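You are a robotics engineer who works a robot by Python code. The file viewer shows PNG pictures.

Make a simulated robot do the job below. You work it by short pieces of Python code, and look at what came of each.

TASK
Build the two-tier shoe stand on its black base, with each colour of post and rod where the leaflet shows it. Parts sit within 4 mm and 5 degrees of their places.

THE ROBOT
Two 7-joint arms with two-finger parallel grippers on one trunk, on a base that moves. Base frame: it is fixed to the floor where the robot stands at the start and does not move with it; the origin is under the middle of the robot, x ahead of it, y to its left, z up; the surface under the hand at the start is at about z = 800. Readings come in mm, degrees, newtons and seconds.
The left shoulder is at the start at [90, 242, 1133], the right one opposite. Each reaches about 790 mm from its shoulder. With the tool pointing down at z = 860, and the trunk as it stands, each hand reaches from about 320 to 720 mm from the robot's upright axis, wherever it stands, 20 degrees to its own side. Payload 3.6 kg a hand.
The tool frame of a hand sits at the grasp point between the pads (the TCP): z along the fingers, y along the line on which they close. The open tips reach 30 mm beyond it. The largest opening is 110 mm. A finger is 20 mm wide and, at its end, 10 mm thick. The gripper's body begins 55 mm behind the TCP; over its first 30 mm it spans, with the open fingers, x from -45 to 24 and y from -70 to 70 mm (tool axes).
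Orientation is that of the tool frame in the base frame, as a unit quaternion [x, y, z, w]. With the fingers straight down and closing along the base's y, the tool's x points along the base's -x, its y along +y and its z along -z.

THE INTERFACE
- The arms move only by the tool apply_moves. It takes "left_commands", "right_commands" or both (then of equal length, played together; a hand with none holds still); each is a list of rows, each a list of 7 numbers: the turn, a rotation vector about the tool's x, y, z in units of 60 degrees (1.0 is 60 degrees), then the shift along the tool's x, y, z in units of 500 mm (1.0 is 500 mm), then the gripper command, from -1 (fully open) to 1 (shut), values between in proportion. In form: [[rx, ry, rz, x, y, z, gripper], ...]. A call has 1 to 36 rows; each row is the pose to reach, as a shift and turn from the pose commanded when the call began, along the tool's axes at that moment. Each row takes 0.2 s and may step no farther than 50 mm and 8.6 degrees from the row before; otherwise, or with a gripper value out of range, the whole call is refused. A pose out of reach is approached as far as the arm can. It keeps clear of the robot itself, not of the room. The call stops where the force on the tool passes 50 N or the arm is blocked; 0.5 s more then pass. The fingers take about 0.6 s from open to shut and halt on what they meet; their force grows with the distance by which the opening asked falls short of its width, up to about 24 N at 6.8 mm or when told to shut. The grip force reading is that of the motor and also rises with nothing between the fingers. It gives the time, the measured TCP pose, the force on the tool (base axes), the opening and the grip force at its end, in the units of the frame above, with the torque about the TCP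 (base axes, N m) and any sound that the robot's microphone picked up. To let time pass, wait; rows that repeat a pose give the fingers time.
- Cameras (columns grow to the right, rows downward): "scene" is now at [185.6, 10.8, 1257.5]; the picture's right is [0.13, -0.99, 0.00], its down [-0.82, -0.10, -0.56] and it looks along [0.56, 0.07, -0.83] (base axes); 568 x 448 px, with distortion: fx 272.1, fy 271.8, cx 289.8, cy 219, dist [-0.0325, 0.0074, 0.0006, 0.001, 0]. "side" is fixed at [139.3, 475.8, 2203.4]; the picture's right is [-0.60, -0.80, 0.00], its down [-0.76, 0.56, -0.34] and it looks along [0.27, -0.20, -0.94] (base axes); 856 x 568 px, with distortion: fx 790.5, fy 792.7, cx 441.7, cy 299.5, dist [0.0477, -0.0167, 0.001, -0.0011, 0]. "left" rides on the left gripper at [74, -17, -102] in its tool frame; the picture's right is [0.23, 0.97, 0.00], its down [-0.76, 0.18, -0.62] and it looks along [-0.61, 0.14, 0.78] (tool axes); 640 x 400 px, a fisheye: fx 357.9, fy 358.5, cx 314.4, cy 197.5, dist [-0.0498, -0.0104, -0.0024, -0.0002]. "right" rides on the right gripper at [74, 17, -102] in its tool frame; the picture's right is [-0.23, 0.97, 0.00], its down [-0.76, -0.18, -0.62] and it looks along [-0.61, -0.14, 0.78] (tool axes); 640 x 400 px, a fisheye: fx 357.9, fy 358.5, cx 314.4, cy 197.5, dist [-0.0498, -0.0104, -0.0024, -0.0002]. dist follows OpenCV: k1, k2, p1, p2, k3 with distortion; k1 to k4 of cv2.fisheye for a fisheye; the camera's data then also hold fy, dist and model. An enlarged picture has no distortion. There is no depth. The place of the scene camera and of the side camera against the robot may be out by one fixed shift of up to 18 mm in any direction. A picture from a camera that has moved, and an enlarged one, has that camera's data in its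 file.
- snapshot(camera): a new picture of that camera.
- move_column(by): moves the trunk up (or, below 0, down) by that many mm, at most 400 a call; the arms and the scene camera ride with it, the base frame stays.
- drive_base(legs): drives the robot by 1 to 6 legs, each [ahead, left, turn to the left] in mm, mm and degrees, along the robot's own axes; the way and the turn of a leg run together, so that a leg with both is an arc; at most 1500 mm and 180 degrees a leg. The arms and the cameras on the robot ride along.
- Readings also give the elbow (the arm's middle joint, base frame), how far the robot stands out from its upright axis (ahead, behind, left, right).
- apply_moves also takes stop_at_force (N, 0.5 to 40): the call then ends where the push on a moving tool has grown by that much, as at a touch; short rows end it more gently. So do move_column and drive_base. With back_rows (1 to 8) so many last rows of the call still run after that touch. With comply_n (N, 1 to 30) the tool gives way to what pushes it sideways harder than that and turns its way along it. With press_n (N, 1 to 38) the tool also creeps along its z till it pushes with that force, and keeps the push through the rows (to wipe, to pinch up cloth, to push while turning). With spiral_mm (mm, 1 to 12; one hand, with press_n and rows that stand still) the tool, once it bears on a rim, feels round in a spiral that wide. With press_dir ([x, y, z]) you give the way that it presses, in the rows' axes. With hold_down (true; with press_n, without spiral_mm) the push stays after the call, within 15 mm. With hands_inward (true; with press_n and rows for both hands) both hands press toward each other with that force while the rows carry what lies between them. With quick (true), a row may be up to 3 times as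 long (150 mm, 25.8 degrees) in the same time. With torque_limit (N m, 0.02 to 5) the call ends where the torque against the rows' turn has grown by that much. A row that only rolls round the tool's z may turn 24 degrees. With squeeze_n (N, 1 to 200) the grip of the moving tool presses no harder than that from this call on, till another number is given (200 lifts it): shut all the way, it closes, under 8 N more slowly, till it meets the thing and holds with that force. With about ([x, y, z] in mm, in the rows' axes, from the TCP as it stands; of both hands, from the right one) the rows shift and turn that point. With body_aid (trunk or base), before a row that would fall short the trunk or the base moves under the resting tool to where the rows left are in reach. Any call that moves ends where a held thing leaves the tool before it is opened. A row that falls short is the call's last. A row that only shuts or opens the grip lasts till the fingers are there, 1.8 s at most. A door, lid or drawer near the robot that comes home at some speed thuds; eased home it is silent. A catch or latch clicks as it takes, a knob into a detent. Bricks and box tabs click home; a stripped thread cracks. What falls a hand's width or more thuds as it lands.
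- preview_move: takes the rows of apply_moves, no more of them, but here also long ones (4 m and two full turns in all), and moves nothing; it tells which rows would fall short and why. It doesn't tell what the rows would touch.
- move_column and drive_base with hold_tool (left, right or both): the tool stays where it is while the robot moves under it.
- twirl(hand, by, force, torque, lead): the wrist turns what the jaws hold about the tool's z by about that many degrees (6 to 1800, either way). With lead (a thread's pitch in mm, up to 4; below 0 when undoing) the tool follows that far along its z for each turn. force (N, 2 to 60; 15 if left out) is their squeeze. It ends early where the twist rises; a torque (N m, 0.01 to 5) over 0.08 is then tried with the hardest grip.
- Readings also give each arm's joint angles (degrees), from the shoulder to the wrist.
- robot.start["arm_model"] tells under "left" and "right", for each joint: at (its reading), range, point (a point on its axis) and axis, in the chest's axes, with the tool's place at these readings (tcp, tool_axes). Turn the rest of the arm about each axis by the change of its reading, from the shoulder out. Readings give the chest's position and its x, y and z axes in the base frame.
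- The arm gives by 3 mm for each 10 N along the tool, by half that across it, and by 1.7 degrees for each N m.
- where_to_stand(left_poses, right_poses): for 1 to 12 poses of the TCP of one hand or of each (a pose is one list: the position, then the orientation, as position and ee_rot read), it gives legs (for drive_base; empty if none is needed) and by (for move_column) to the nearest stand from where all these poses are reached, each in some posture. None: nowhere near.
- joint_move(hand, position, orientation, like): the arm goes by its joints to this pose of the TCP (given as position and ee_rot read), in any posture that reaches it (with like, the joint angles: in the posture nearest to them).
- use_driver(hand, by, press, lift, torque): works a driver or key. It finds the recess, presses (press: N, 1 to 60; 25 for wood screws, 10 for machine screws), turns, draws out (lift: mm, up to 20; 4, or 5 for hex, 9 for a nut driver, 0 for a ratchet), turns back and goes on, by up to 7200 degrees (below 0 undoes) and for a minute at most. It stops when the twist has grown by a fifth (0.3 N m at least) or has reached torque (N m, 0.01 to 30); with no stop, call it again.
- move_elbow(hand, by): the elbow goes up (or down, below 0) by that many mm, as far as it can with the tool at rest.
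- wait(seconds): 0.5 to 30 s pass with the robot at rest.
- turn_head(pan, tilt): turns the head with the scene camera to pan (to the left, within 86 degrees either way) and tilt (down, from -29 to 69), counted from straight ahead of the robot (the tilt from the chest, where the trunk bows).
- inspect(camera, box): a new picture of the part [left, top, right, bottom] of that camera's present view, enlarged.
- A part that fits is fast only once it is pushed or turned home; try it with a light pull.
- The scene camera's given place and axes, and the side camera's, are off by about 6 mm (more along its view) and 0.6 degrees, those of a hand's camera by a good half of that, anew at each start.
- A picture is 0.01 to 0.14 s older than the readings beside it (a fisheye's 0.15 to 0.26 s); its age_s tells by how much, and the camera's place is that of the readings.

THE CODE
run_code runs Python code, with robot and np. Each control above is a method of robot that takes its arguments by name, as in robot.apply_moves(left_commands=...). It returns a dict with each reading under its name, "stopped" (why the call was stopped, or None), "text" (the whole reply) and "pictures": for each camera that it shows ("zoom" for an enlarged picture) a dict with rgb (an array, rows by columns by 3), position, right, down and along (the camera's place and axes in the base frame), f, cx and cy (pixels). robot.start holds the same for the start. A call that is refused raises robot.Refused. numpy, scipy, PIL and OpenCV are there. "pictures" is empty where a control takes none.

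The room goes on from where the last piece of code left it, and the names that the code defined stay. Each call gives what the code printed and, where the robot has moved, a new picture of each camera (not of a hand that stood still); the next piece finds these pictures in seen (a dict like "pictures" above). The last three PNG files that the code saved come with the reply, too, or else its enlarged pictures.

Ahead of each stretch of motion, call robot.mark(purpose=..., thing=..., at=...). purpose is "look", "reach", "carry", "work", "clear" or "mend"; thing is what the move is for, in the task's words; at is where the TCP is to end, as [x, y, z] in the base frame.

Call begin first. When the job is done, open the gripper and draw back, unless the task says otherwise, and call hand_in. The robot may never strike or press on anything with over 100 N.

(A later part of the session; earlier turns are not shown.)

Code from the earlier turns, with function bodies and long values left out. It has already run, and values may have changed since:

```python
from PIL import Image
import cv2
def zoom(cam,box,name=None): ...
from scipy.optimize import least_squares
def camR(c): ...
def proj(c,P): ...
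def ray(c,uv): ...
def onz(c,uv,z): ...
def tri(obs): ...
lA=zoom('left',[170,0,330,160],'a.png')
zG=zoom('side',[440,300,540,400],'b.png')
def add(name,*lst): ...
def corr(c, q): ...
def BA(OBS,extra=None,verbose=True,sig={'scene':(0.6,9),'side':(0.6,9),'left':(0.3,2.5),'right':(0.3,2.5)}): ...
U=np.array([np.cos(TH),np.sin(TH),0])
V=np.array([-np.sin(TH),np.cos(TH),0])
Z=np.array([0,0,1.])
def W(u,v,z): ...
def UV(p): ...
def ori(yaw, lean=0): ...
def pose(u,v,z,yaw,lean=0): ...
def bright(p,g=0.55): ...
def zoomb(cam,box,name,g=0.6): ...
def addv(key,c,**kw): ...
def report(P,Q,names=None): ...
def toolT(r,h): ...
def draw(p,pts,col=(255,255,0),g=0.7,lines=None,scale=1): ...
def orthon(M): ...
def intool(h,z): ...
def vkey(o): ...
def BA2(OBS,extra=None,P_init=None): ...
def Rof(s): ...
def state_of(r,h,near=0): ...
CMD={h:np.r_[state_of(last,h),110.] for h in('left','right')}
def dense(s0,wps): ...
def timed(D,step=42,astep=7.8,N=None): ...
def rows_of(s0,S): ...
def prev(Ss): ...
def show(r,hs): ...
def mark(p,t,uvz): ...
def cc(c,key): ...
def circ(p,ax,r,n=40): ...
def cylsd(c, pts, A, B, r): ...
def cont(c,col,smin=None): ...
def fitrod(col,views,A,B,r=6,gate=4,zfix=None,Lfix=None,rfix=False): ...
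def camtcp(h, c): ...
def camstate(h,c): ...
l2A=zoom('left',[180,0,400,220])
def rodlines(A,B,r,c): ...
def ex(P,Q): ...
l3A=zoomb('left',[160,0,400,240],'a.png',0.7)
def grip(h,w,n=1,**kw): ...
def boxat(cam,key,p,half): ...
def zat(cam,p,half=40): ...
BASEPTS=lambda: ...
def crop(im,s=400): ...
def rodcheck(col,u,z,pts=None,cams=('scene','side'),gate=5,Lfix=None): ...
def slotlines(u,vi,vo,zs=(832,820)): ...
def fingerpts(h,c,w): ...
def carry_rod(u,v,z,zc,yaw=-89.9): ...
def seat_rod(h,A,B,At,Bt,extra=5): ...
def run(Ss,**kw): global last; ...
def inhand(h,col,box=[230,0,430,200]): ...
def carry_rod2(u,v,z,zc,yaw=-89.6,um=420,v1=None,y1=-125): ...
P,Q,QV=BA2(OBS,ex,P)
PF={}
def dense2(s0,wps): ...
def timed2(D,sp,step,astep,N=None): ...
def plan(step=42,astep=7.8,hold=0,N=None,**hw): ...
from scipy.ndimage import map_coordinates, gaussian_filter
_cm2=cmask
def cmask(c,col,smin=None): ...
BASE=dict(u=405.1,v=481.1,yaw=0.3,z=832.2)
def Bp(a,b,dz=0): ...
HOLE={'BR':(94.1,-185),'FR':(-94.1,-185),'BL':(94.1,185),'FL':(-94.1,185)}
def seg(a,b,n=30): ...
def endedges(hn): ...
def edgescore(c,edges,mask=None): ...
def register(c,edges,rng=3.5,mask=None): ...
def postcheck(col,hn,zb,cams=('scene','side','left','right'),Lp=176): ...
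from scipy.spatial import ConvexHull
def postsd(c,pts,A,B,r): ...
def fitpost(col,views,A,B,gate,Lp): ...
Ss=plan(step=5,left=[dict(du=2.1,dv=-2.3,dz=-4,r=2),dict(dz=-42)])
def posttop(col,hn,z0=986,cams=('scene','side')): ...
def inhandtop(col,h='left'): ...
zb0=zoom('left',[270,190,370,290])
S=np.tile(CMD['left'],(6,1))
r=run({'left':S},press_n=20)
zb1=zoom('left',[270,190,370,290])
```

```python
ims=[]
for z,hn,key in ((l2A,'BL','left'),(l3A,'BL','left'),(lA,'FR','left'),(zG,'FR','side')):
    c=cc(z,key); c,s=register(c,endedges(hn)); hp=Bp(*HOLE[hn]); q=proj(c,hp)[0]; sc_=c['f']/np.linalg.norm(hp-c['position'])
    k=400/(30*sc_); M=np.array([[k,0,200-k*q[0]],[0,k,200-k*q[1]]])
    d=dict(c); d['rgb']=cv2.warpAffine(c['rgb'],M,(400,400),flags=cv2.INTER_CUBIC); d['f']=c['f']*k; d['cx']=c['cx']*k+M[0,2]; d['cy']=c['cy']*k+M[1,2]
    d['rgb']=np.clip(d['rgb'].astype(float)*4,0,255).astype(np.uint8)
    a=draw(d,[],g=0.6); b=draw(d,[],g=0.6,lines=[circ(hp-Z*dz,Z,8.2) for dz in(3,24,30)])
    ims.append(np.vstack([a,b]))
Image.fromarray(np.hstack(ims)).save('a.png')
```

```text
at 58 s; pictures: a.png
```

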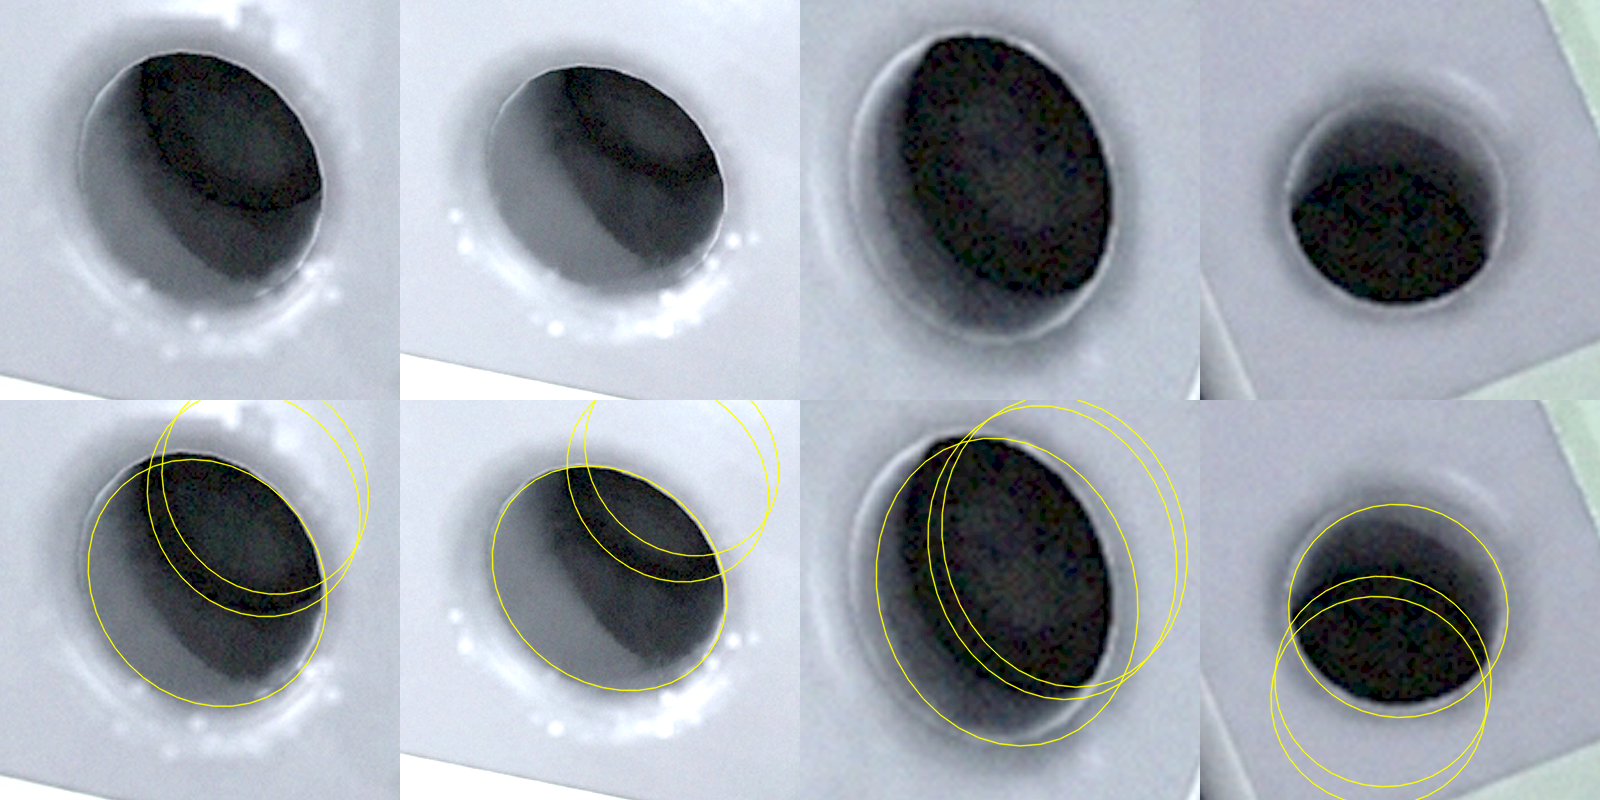

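```python
mark('clear','pink post',(500.6,296.8,1045))
r=grip('left',34)
m=state_of(r,'left'); CMD['left']=np.r_[500.6,294.8,m[2],-0.15,0.1,-0.2,34]
Ss=plan(left=[dict(z=1050,r=25,sp=0.7),dict(u=647.5,v=574.9,z=1050,yaw=0,lean=0,roll=0,r=25),dict(z=961,sp=0.45)])
print(Ss['left'][:,:3])
r=prev(Ss); assert 'every row' in r['text']
mark('reach','pink post',(647.5,574.9,961))
r=run(Ss)
z=zoom('left',[200,30,440,270]); c=cc(z,'left'); print(camstate('left',z))
Image.fromarray(draw(c,fingerpts('left',z,34),lines=sum([rodlines(*PF[n],c) for n in PF],[]))).save('a.png')
```

```text
left meas [500.8 294.9 965.3  -0.2   0.5  -0.4] cmd [500.1 294.6 965.8  -0.2   0.3  -0.4  34. ] w 34.1 gf 0.1 F [-0.4 -0.4  0.2] T [0.02, -0.01, 0.01] q [108.7, 7.4, -96.3, 82.0, 131.3, -104.3, 106.3]
t 59.9 stopped None ["left joints allow a turn about the tool's z of: [310.0, -100.0]"]
[[ 500.6  294.8  975.6]
 [ 500.6  294.8  997.4]
 [ 500.6  294.8 1024.9]
 [ 508.1  309.  1049. ]
 [ 526.2  343.6 1050. ]
 [ 544.4  378.4 1050. ]
 [ 562.7  413.1 1050. ]
 [ 580.9  447.9 1050. ]
 [ 599.2  482.7 1050. ]
 [ 617.4  517.5 1050. ]
 [ 635.7  552.3 1050. ]
 [ 646.9  573.7 1035.2]
 [ 647.5  574.9 1016.7]
 [ 647.5  574.9  999. ]
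 [ 647.5  574.9  981.3]
 [ 647.5  574.9  966.7]
 [ 647.5  574.9  961. ]]
{'left': 17} every row is in reach
left meas [647.4 575.6 953.6  -0.2   0.   -0.2] cmd [647.5 574.9 961.    0.    0.    0.   34. ] w 34.1 gf 0.1 F [ 0.3 -0.  -0.2] T [-0.0, 0.01, 0.03] q [101.5, 27.5, -89.0, 52.4, 125.6, -111.2, 60.7]
t 63.9 stopped None ["left joints allow a turn about the tool's z of: [240.0, -120.0]"]
[649.3 575.1 951.4  -0.4   0.1  -0.2]
at 64 s; pictures: scene, left, side, a.png
```

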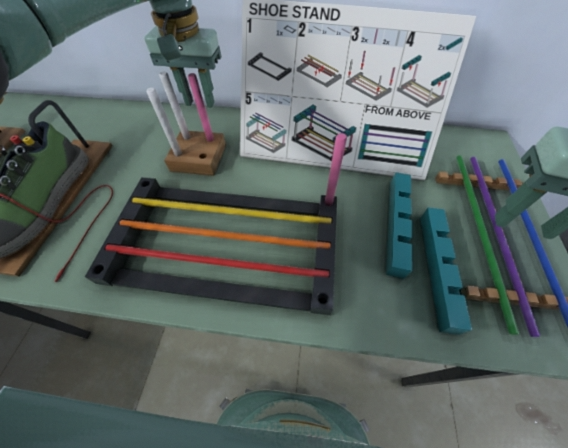

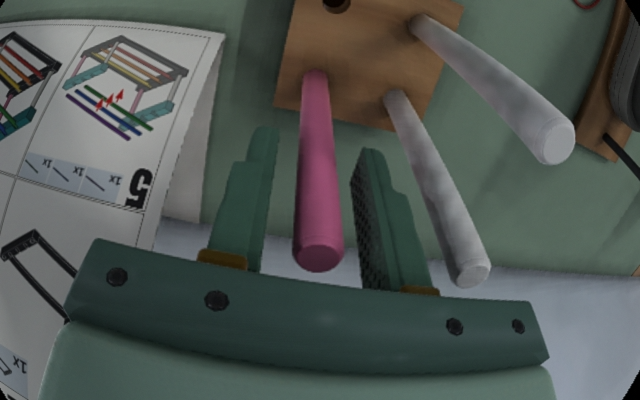

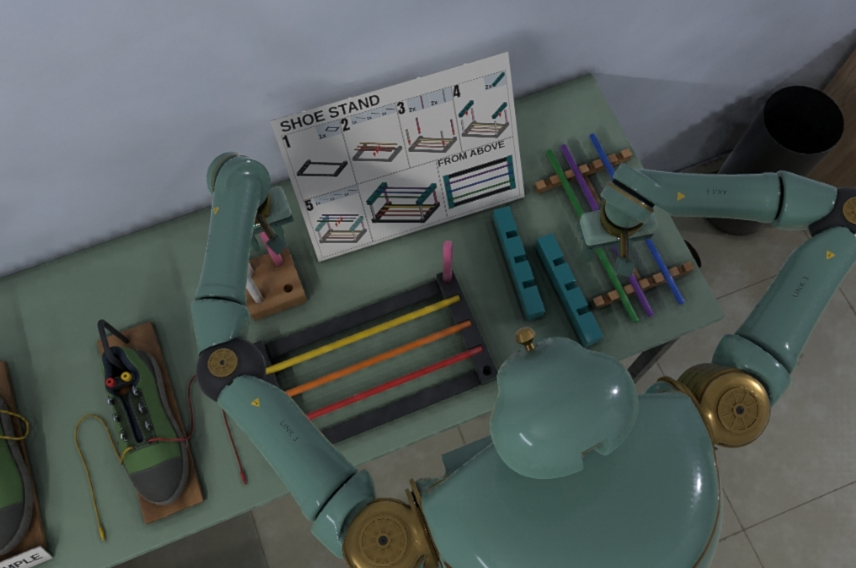

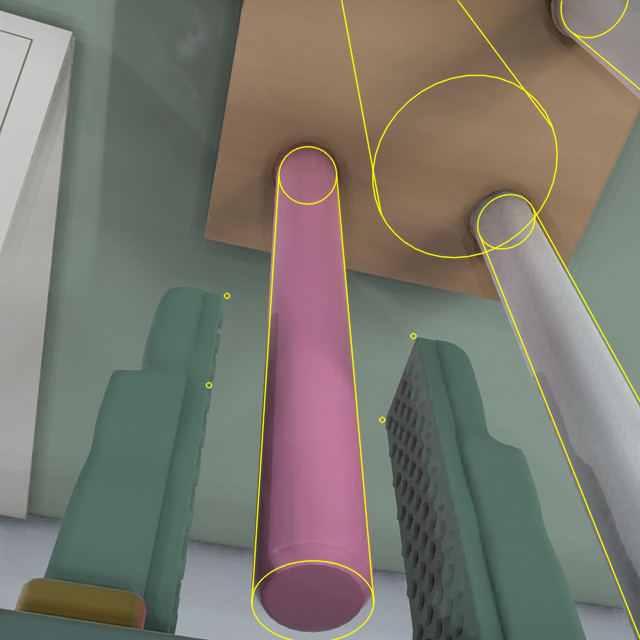

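```python
CMD['left']=np.array([648.2,575.3,952.5,-0.25,0.05,-0.2,34])
r=grip('left',0)
assert 13<r['left_grip_width']<18
h=UV(Bp(*HOLE['BL']))
Ss=plan(left=[dict(z=1008,r=18,sp=0.5),dict(u=530,v=575,z=1008,r=40),dict(u=h[0]+3,v=h[1]-8,z=1005,r=12),dict(u=h[0]+0.7,v=h[1],z=993,sp=0.6,yaw=0,lean=0,roll=0.2)])
print(Ss['left'][:,:3])
r=prev(Ss); assert 'every row' in r['text']
mark('carry','pink post',(h[0],h[1],958))
r=run(Ss)
print(camstate('left',robot.snapshot(camera='left')['pictures']['left']))
A,B,h=postcheck('pink','BL',843,cams=('scene','side','left'),Lp=179)
```

```text
left meas [647.8 575.6 953.8  -0.2   0.   -0.2] cmd [648.2 575.3 952.5  -0.2   0.1  -0.2   0. ] w 15.4 gf 23.8 F [ 0.4 -1.1 -0.7] T [0.0, 0.07, -0.01] q [101.6, 27.4, -89.0, 52.1, 125.6, -111.4, 60.6]
t 64.5 stopped None ["left joints allow a turn about the tool's z of: [240.0, -120.0]"]
[[ 648.2  575.3  959.7]
 [ 648.2  575.3  974.8]
 [ 647.9  575.3  994. ]
 [ 625.2  575.2 1008. ]
 [ 587.   575.1 1008. ]
 [ 549.2  578.2 1007.9]
 [ 521.3  602.8 1007. ]
 [ 508.1  638.5 1005.7]
 [ 500.1  662.5  999.1]
 [ 498.9  666.6  993. ]]
{'left': 10} every row is in reach
left meas [498.6 666.3 995.7   0.2  -0.1  -0. ] cmd [498.9 666.6 993.    0.    0.    0.2   0. ] w 15.4 gf 23.6 F [-0.6  1.5  0. ] T [-0.01, -0.02, -0.04] q [108.7, 63.0, -90.9, 99.6, 133.4, -116.8, 76.0]
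t 66.9 stopped None ["left joints allow a turn about the tool's z of: [280.0, -100.0]"]
[498.6 666.8 993.3   0.2  -0.1   0.1]
view shifts {'scene': array([-0.4, -0.9]), 'side': array([0.9, 0. ]), 'left': array([ 0.2, -0.4])}
res [0.09, 0.18, 0.11, 0.24, 0.22, 0.17] L 181.1
top [ 495.8  666.7 1024.7] foot [497.7 666.9 843.6] r 7.85 hole [498.2 666.6 832.2] foot-hole [-0.6  0.3 11.4] tilt u,v [-0.6 -0. ]
at 67 s; pictures: scene, left, side, a.png
```

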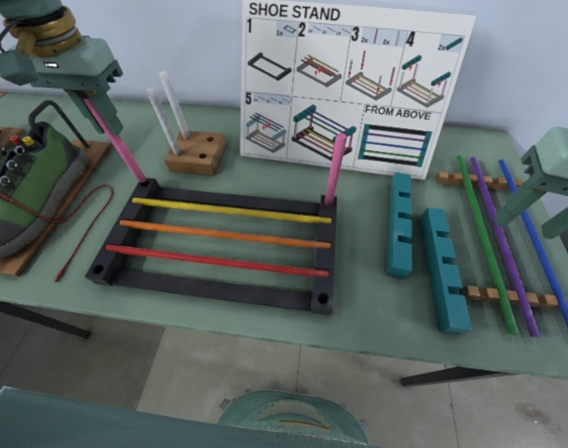

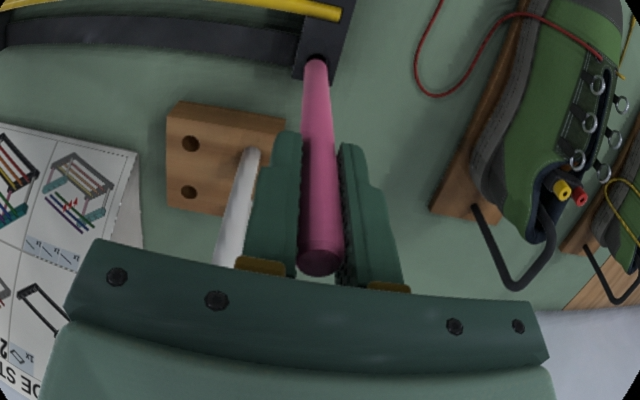

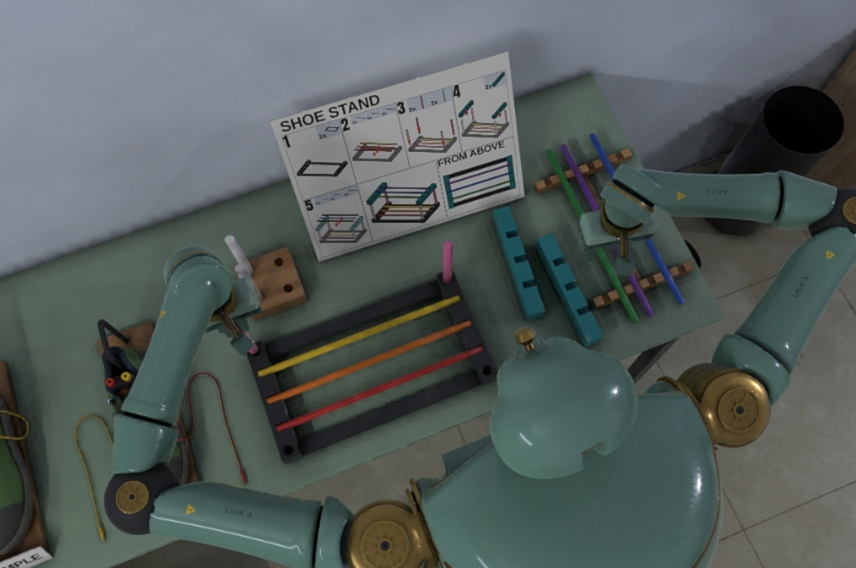

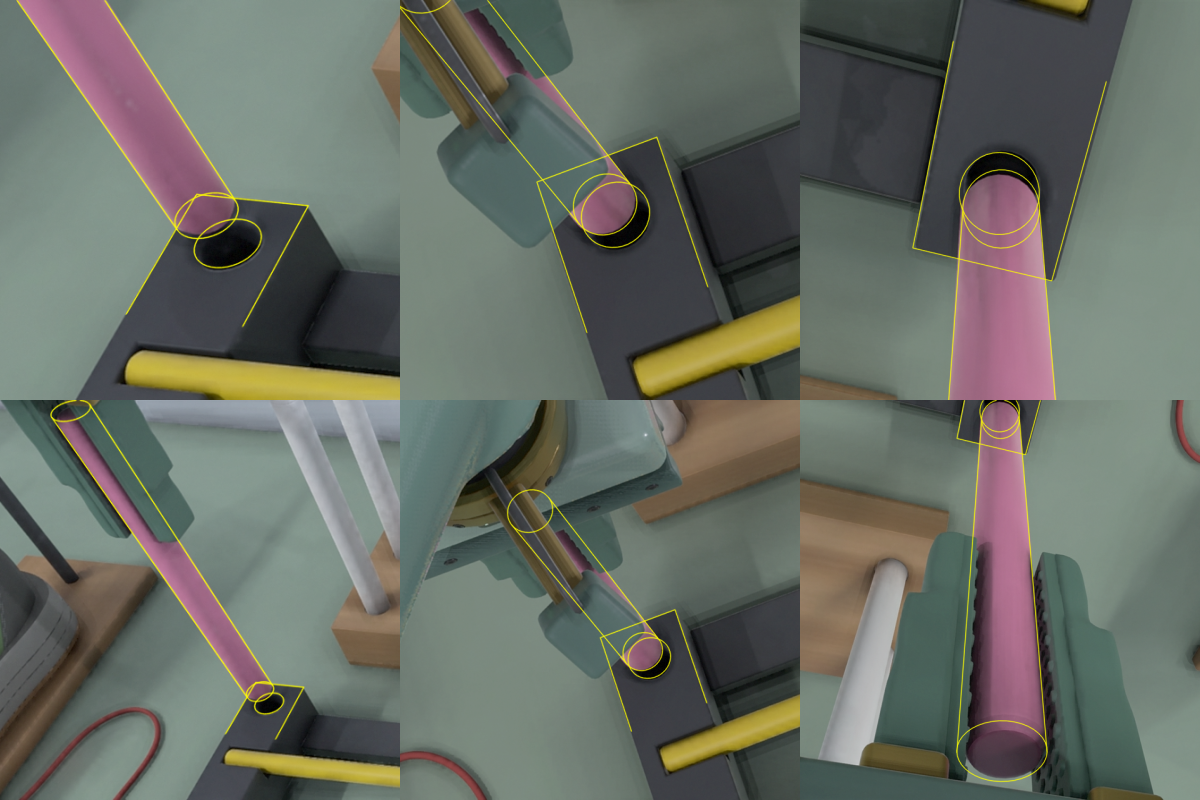

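```python
def insert_post(B,h,hand='left',F=12):
    z0=CMD[hand][2]; d=h-B
    Ss=plan(step=5,**{hand:[dict(du=d[0],dv=d[1],dz=-4,r=2),dict(dz=d[2]-24+4-7)]})
    r=run(Ss,stop_at_force=F); depth=(z0-CMD[hand][2])+d[2]; print('depth',depth); return depth
dep=insert_post(B,h)
assert 21.5<dep<28
mark('clear','pink post',(h[0],h[1],1050))
r=grip('left',34)
t=(590.9,631.1)
Ss=plan(left=[dict(z=1048,r=22,sp=0.7),dict(u=t[0],v=t[1],z=1048,yaw=0,lean=0,roll=0.1,r=22),dict(z=956,sp=0.45)])
print(Ss['left'][:,:3])
r=prev(Ss); assert 'every row' in r['text']
mark('reach','white post',(t[0],t[1],956))
r=run(Ss)
z=zoom('left',[200,30,440,270]); c=cc(z,'left'); print(camstate('left',z))
Image.fromarray(draw(c,fingerpts('left',z,34),lines=sum([rodlines(*PF[n],c) for n in ('whitenear','whitefar')],[]))).save('a.png')
```

```text
left meas [499.4 666.2 957.9   0.1  -0.1   0.2] cmd [499.5 666.3 957.9   0.    0.    0.2   0. ] w 15.4 gf 23.9 F [-0.4  1.4  2.7] T [0.16, 0.04, 0.01] q [103.4, 63.2, -90.5, 99.9, 127.5, -111.2, 73.0]
t 69.7 stopped stopped in row 11 (left hand): the force on the tool changed by as much as was asked; the commanded pose now lies on the row's line, as far along as the tool got ["left joints allow a turn about the tool's z of: [270.0, -120.0]", "stopped in row 11 (left hand): the force on the tool changed by as much as was asked; the commanded pose now lies on the row's line, as far along as the tool got"]
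depth 23.719638376853936
left meas [499.8 665.9 958.8   0.2  -0.    0.2] cmd [499.5 666.3 957.9   0.    0.    0.2  34. ] w 34.2 gf 0.0 F [1.  2.2 0.5] T [-0.01, -0.02, 0.0] q [103.4, 63.1, -90.5, 99.8, 127.5, -111.2, 73.0]
t 70.3 stopped None ["left joints allow a turn about the tool's z of: [270.0, -120.0]"]
[[ 499.5  666.3  968.1]
 [ 499.5  666.3  989.7]
 [ 499.5  666.3 1017. ]
 [ 506.2  663.7 1044. ]
 [ 541.   650.3 1048. ]
 [ 577.   636.5 1047.3]
 [ 590.8  631.1 1028.8]
 [ 590.9  631.1 1011.2]
 [ 590.9  631.1  993.7]
 [ 590.9  631.1  976.2]
 [ 590.9  631.1  961.7]
 [ 590.9  631.1  956. ]]
{'left': 12} every row is in reach
left meas [590.  631.2 956.8   0.1  -0.    0.2] cmd [590.9 631.1 956.    0.    0.    0.1  34. ] w 34.2 gf 0.1 F [-0.5 -1.1  1. ] T [-0.01, 0.02, -0.01] q [101.2, 44.7, -87.9, 74.6, 126.3, -112.3, 66.6]
t 73.0 stopped None ["left joints allow a turn about the tool's z of: [260.0, -130.0]"]
[591.1 630.4 956.1   0.    0.    0.2]
at 73 s; pictures: scene, left, side, a.png
```

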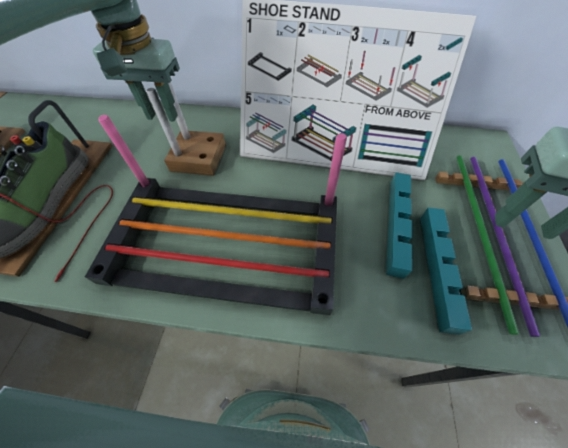

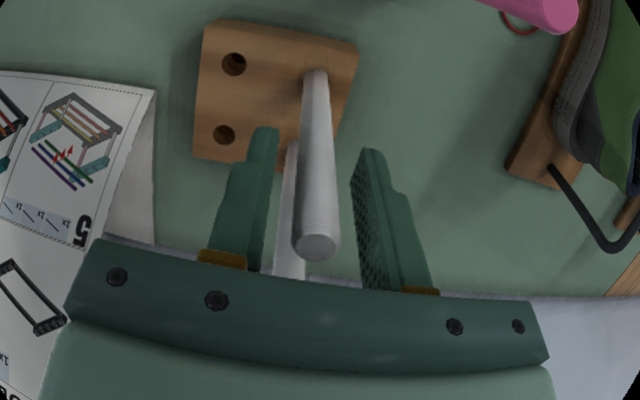

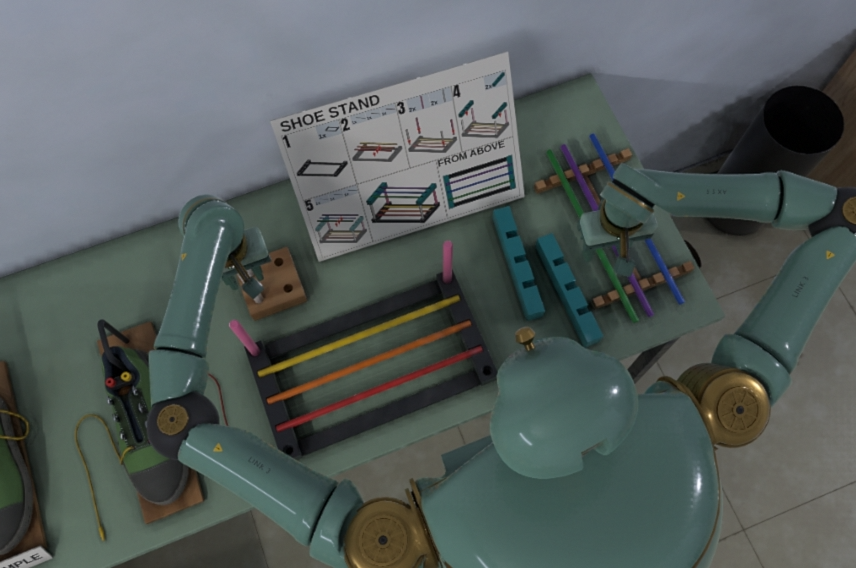

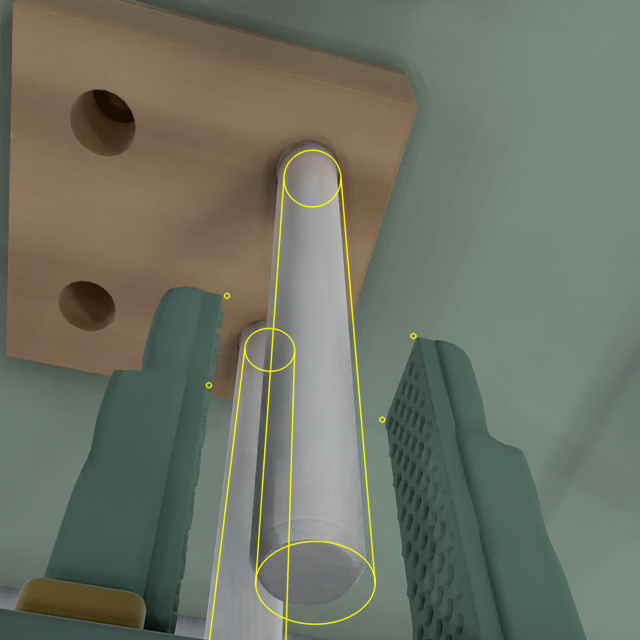

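```python
r=grip('left',0)
assert 13<r['left_grip_width']<18
h=UV(Bp(*HOLE['FR']))
for yw in (0,-45):
    Ss=plan(left=[dict(z=1012,r=18,sp=0.5),dict(u=h[0]+8,v=h[1]+10,z=1010,yaw=yw,r=14),dict(u=h[0]+0.7,v=h[1],z=997,sp=0.6)])
    r=prev(Ss)
```

```text
left meas [590.6 630.6 955.5   0.1  -0.    0.2] cmd [590.9 631.1 956.    0.    0.    0.1   0. ] w 15.1 gf 24.0 F [0.5 0.1 1.9] T [0.03, -0.02, 0.02] q [101.2, 44.8, -87.9, 74.8, 126.3, -112.2, 66.7]
t 73.6 stopped None ["left joints allow a turn about the tool's z of: [260.0, -130.0]"]
{'left': 15} every row is in reach
{'left': 15} every row is in reach
at 74 s; pictures: scene, left, side
```

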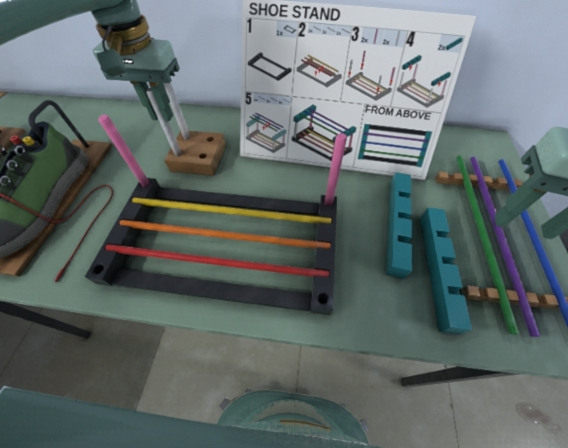

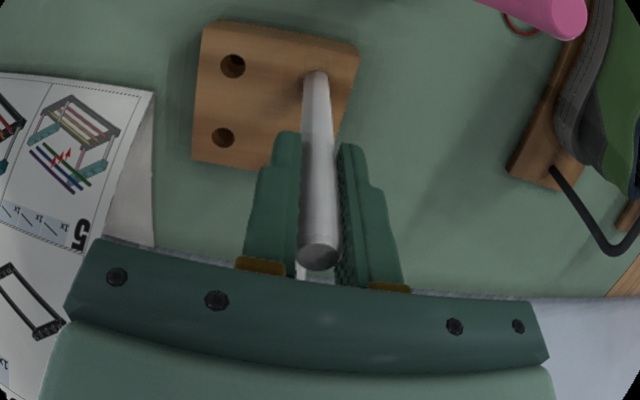

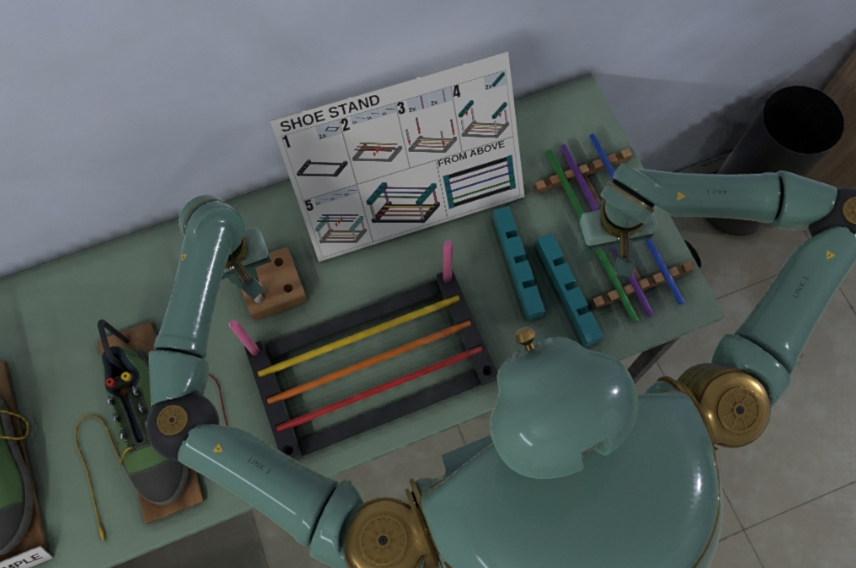

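```python
Ss=plan(left=[dict(z=1012,r=18,sp=0.5),dict(u=h[0]+8,v=h[1]+10,z=1010,yaw=-55,r=14),dict(u=h[0]+0.5,v=h[1],z=997,sp=0.6,roll=0)])
r=prev(Ss); assert 'every row' in r['text']
mark('carry','white post',(h[0],h[1],961))
r=run(Ss)
print(camstate('left',robot.snapshot(camera='left')['pictures']['left']))
A,B,h=postcheck('white','FR',843,cams=('scene','side','left'),Lp=180)
```

```text
{'left': 15} every row is in reach
left meas [312.9 294.8 997.4 -54.7  -0.1  -0.1] cmd [312.5 295.6 997.  -55.    0.    0.    0. ] w 15.1 gf 23.6 F [ 0.7 -0.6 -0.9] T [0.01, -0.02, -0.02] q [111.4, 9.4, -87.5, 121.1, 134.8, -107.3, 91.2]
t 77.1 stopped None ["left joints allow a turn about the tool's z of: [300.0, -140.0]"]
[312.9 294.6 995.8 -54.8  -0.2  -0. ]
view shifts {'scene': array([0.4, 2.6]), 'side': array([ 0.2, -0.4]), 'left': array([-0.8,  2. ])}
res [0.41, 0.77, 0.31, 0.44, 0.55, 0.28] L 175.1
top [ 311.7  294.7 1025.7] foot [312.3 294.1 850.6] r 7.55 hole [312.  295.6 832.2] foot-hole [ 0.3 -1.5 18.4] tilt u,v [-0.2  0.2]
at 77 s; pictures: scene, left, side, a.png
```

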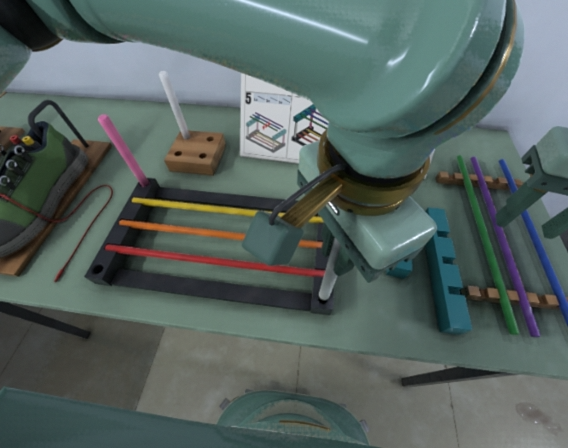

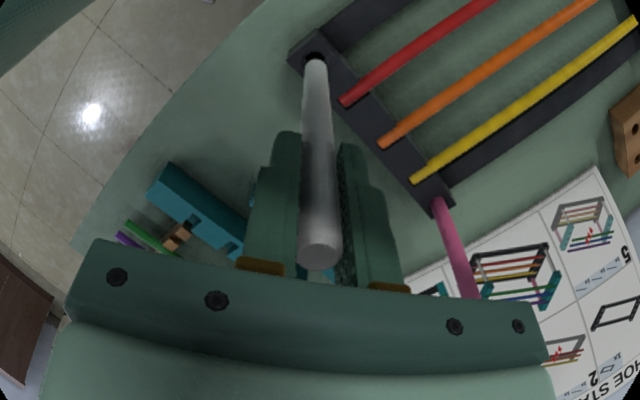

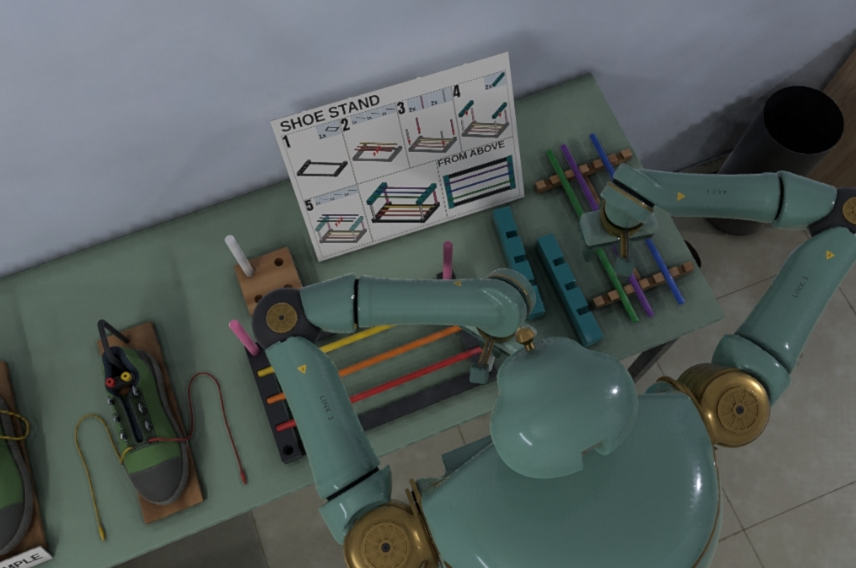

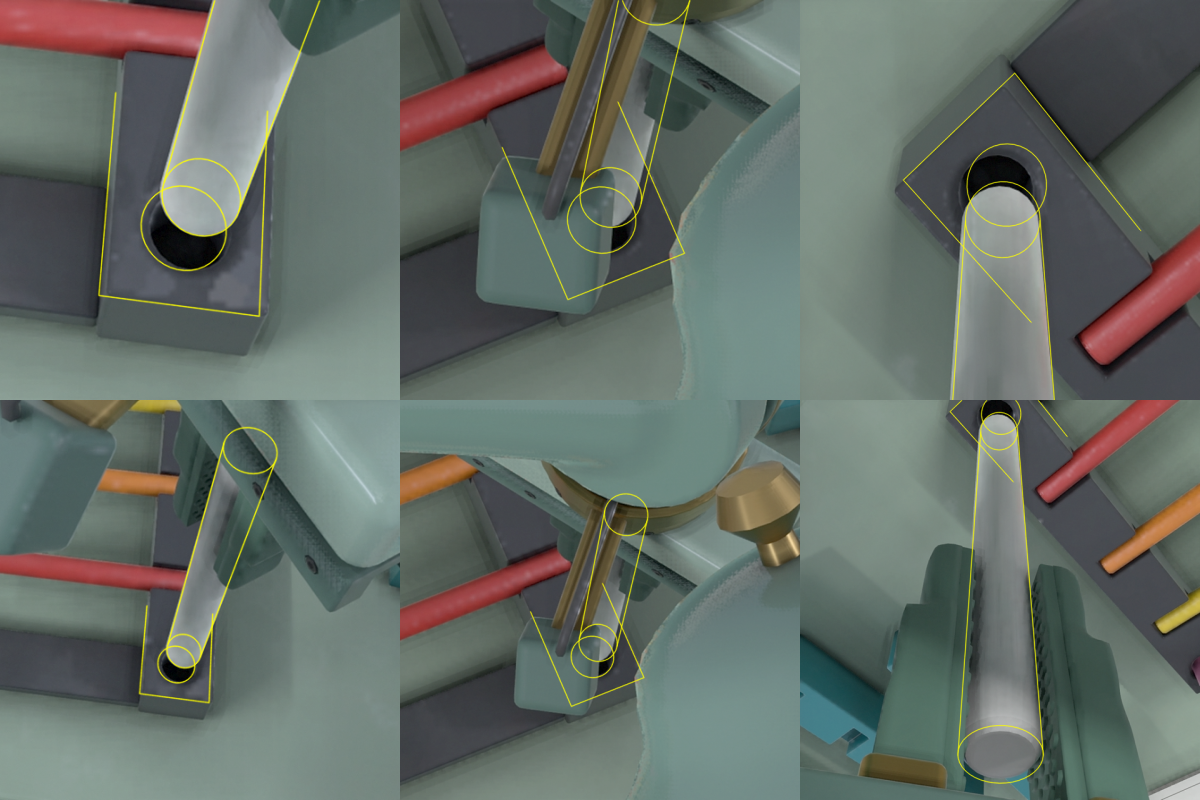

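```python
_cm3=cmask
def cmask(c,col,smin=None):
    if col!='white': return _cm3(c,col,smin)
    im=cv2.GaussianBlur(c['rgb'],(3,3),0).astype(float); s=im.sum(2)+1e-6
    g=(im[...,1]-(im[...,0]+im[...,2])/2)/s*3; rb=(im[...,0]-im[...,2])/s*3
    cand=(g<0.05)&(g>-0.09)&(np.abs(rb)<0.2)
    thr,_=cv2.threshold((s/3)[cand].astype(np.uint8).reshape(-1,1),0,255,cv2.THRESH_OTSU)
    return (cand&(s/3>min(max(thr*0.9,60),95))).astype(np.uint8)
A,B,h=postcheck('white','FR',843,cams=('scene','left'),Lp=180)
```

```text
view shifts {'scene': array([0.4, 2.4]), 'left': array([-0.8,  2. ])}
res [0.42, 0.26, 0.43, 0.37] L 170.3
top [ 312.8  294.5 1025.1] foot [311.1 294.8 854.8] r 7.5 hole [312.  295.6 832.2] foot-hole [-0.9 -0.8 22.6] tilt u,v [ 0.6 -0.1]
at 77 s; pictures: a.png
```

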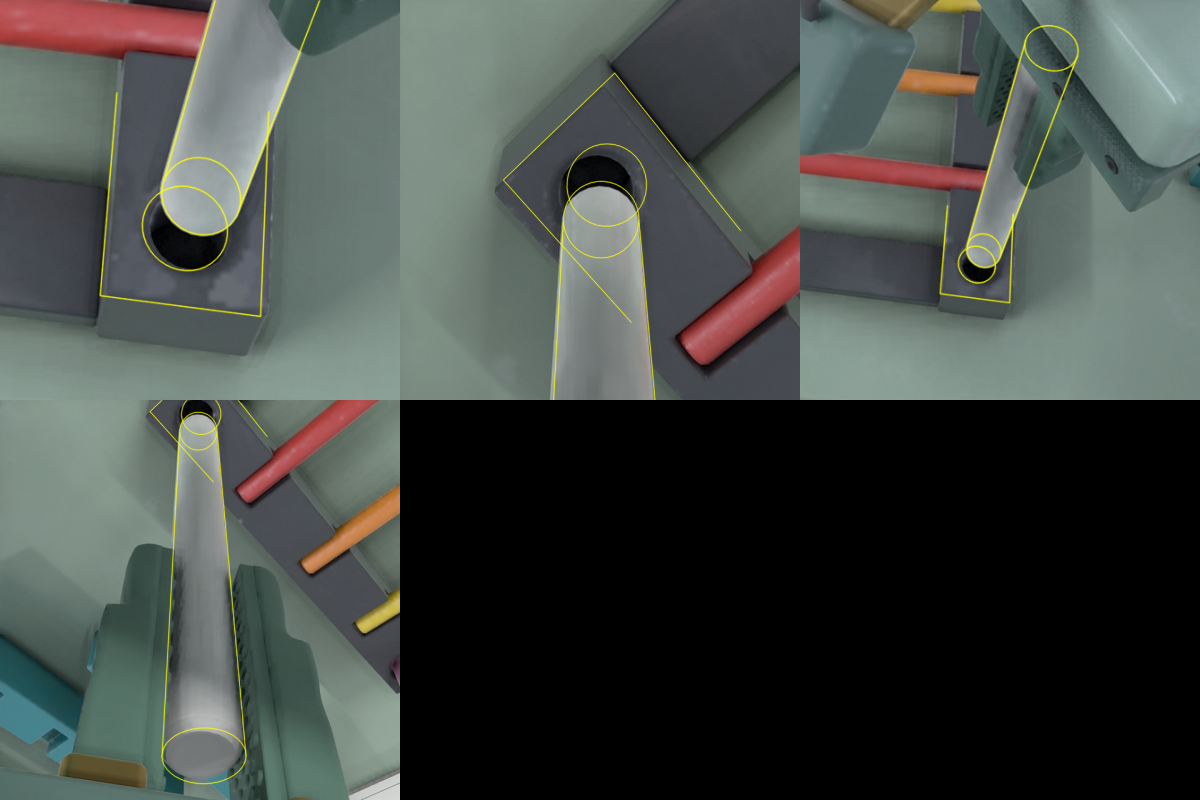

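```python
def manual(hn,picks,zb,halves={'scene':26,'side':28,'left':50,'right':35}):
    h=UV(Bp(*HOLE[hn]))
    for cam,(ph,pf) in picks.items():
        c=zat(cam,(h[0],h[1],zb+4),halves[cam]); H,Wd=c['rgb'].shape[:2]; m=min(H,Wd)
        T=lambda p:((p[0]+.5)*m/400-.5+(Wd-m)//2,(p[1]+.5)*m/400-.5+(H-m)//2)
        a=UV(onz(c,T(ph),h[2])); b=UV(onz(c,T(pf),zb)); print(cam,'hole shift',a-h,'foot-hole',b-a)
manual('FR',{'scene':((191,228),(202,197)),'left':((197,187),(201,222))},843)
manual('FR',{'scene':((191,228),(202,197)),'left':((197,187),(201,222))},846)
```

```text
scene hole shift [0.5 1.  0. ] foot-hole [ 2.8 -0.8 10.8]
left hole shift [-1.8  0.3  0. ] foot-hole [ 3.4 -1.9 10.8]
scene hole shift [0.5 1.  0. ] foot-hole [ 1.8 -0.6 13.8]
left hole shift [-1.2 -0.2  0. ] foot-hole [ 2.7 -1.2 13.8]
at 77 s; pictures: 258_zoom.png, 260_zoom.png, 262_zoom.png
```

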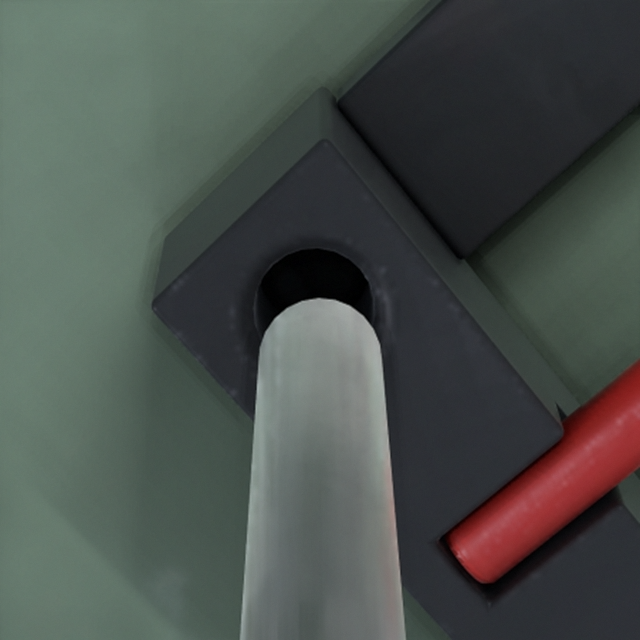

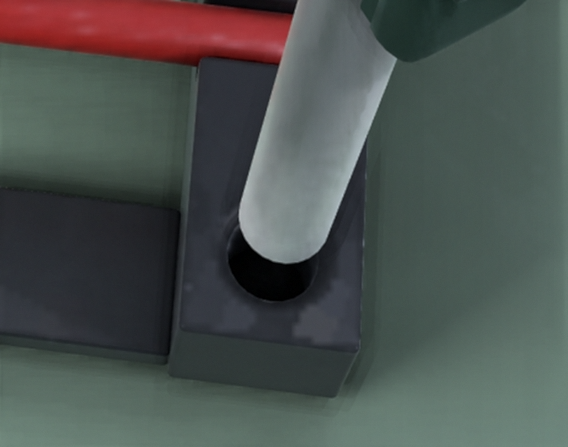

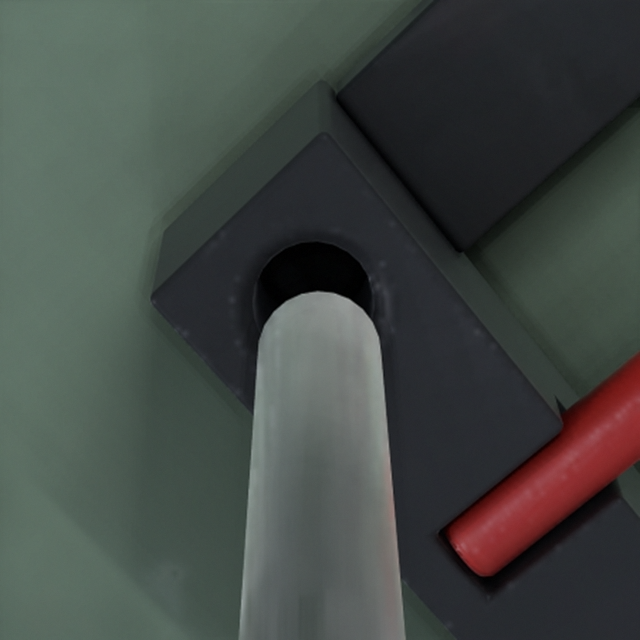

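```python
dep=insert_post(h+np.array([1.8,-1.0,11]),h)
assert 21.5<dep<28
mark('clear','white post',(h[0],h[1],1050))
r=grip('left',34)
t=(647.2,631.0)
Ss=plan(left=[dict(z=1048,r=22,sp=0.7),dict(u=t[0],v=t[1],z=1048,yaw=0,lean=0,roll=0,r=22),dict(z=956,sp=0.45)])
r=prev(Ss); assert 'every row' in r['text']
mark('reach','white post',(t[0],t[1],956))
r=run(Ss)
z=zoom('left',[200,30,440,270]); c=cc(z,'left'); print(camstate('left',z))
Image.fromarray(draw(c,fingerpts('left',z,34),lines=sum([rodlines(*PF[n],c) for n in ('whitefar',)],[]))).save('a.png')
```

```text
left meas [311.2 294.1 961.8 -54.7  -0.1  -0.1] cmd [310.7 296.6 961.8 -55.    0.    0.    0. ] w 15.1 gf 24.1 F [-1.6  0.4  2.9] T [-0.04, 0.08, 0.02] q [107.0, 9.3, -91.0, 122.3, 127.8, -105.1, 91.2]
t 79.9 stopped stopped in row 11 (left hand): the force on the tool changed by as much as was asked; the commanded pose now lies on the row's line, as far along as the tool got ["left joints allow a turn about the tool's z of: [300.0, -140.0]", "stopped in row 11 (left hand): the force on the tool changed by as much as was asked; the commanded pose now lies on the row's line, as far along as the tool got"]
depth 24.19320999439617
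left meas [311.7 296.1 961.5 -54.7  -0.2   0. ] cmd [310.7 296.6 961.8 -55.    0.    0.   34. ] w 34.4 gf 0.0 F [-0.2 -0.6  0.5] T [0.03, -0.0, 0.02] q [107.0, 9.4, -91.1, 122.5, 127.8, -105.0, 91.3]
t 80.4 stopped None ["left joints allow a turn about the tool's z of: [300.0, -140.0]"]
{'left': 21} every row is in reach
left meas [646.7 629.9 955.5   0.1   0.2  -0.1] cmd [647.2 631.  956.    0.    0.    0.   34. ] w 34.4 gf 0.1 F [-0.7 -0.1 -0.2] T [-0.0, -0.02, 0.05] q [102.1, 32.1, -89.3, 50.2, 126.2, -111.7, 54.5]
t 85.0 stopped None ["left joints allow a turn about the tool's z of: [230.0, -130.0]"]
[647.6 629.2 954.    0.1   0.1  -0.1]
at 85 s; pictures: scene, left, side, a.png
```

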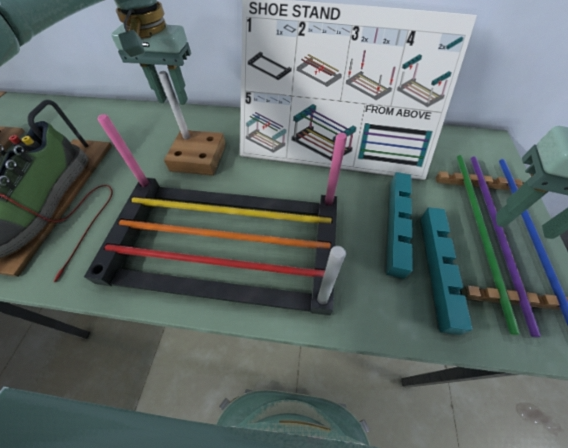

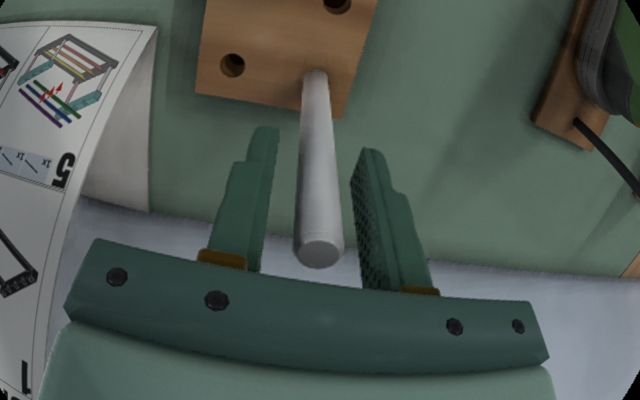

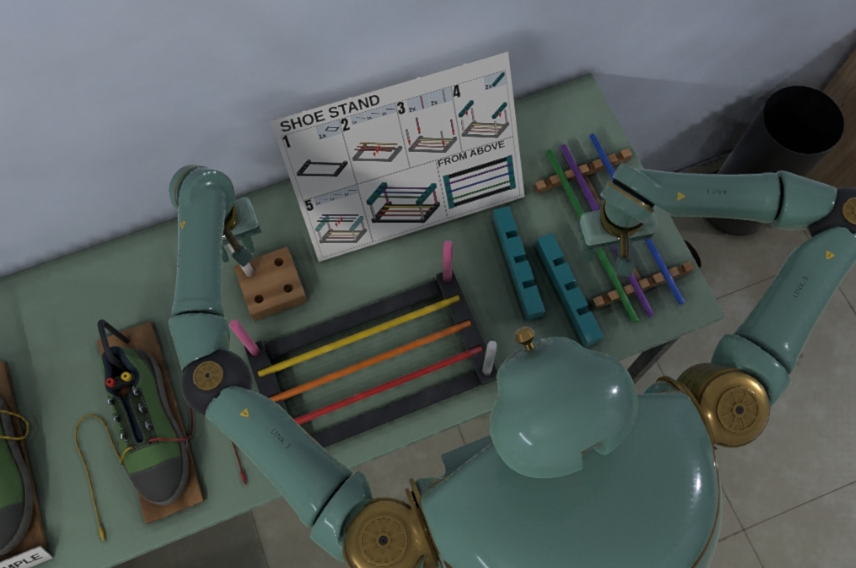

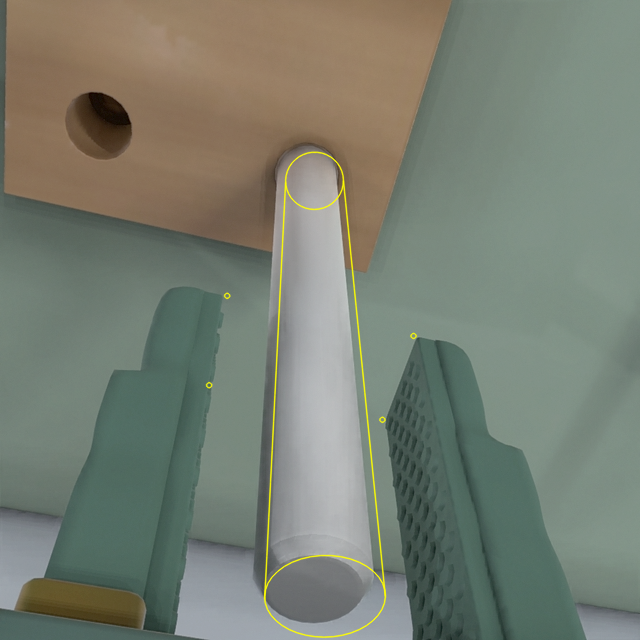

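```python
CMD['left'][:3]=[647.2,630.3,955.3]
r=grip('left',0)
assert 13<r['left_grip_width']<18
h=UV(Bp(*HOLE['FL']))
Ss=plan(left=[dict(z=1012,r=18,sp=0.5),dict(u=490,v=575,z=1012,r=70),dict(u=h[0]+12,v=h[1]-5,z=1008,r=14),dict(u=h[0]+0.3,v=h[1],z=996,sp=0.6)])
print(Ss['left'][:,:3])
r=prev(Ss); assert 'every row' in r['text']
mark('carry','white post',(h[0],h[1],961))
r=run(Ss)
print(camstate('left',robot.snapshot(camera='left')['pictures']['left']))
def register_off(c,edges,rng=3.5,mask=None): return c,np.zeros(2)
_reg=register
A,B,h=postcheck('white','FL',843,cams=('scene','side','left'),Lp=180)
```

```text
left meas [647.1 630.3 955.9   0.1   0.2   0.4] cmd [647.2 630.3 955.3   0.    0.    0.    0. ] w 15.5 gf 24.1 F [-0.3  1.5 -0.9] T [0.0, -0.04, 0.04] q [102.0, 32.1, -89.0, 49.8, 126.4, -111.7, 54.1]
t 85.6 stopped None ["left joints allow a turn about the tool's z of: [230.0, -130.0]"]
[[ 647.2  630.3  962.5]
 [ 647.2  630.3  977.8]
 [ 647.   630.2  997.2]
 [ 626.4  623.  1012. ]
 [ 589.9  610.2 1012. ]
 [ 553.5  597.4 1012. ]
 [ 515.8  589.2 1011.9]
 [ 477.3  590.3 1011.5]
 [ 440.3  600.9 1010.8]
 [ 405.6  618.  1010. ]
 [ 371.2  635.5 1009.2]
 [ 336.8  653.1 1008.4]
 [ 315.4  663.5 1001.2]
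 [ 310.3  665.6  996. ]]
{'left': 14} every row is in reach
left meas [309.7 666.4 996.6  -0.   -0.1   0.2] cmd [310.3 665.6 996.    0.    0.    0.    0. ] w 15.5 gf 23.7 F [ 0.8  0.1 -0.1] T [-0.01, -0.02, -0.01] q [118.1, 92.0, -93.6, 140.5, 142.0, -122.1, 91.5]
t 88.7 stopped None ["left joints allow a turn about the tool's z of: [260.0, -80.0]"]
[310.6 665.1 995.3   0.   -0.2   0.2]
view shifts {'scene': array([1.4, 0.1]), 'side': array([ 0. , -3.1]), 'left': array([-3.6, -0.9])}
res [0.17, 0.65, 0.49, 0.26, 0.62, 0.37] L 178.7
top [ 306.8  662.4 1022.9] foot [310.  665.5 844.2] r 7.65 hole [310.  665.6 832.2] foot-hole [-0.1 -0.1 12. ] tilt u,v [-1. -1.]
at 89 s; pictures: scene, left, side, a.png
```

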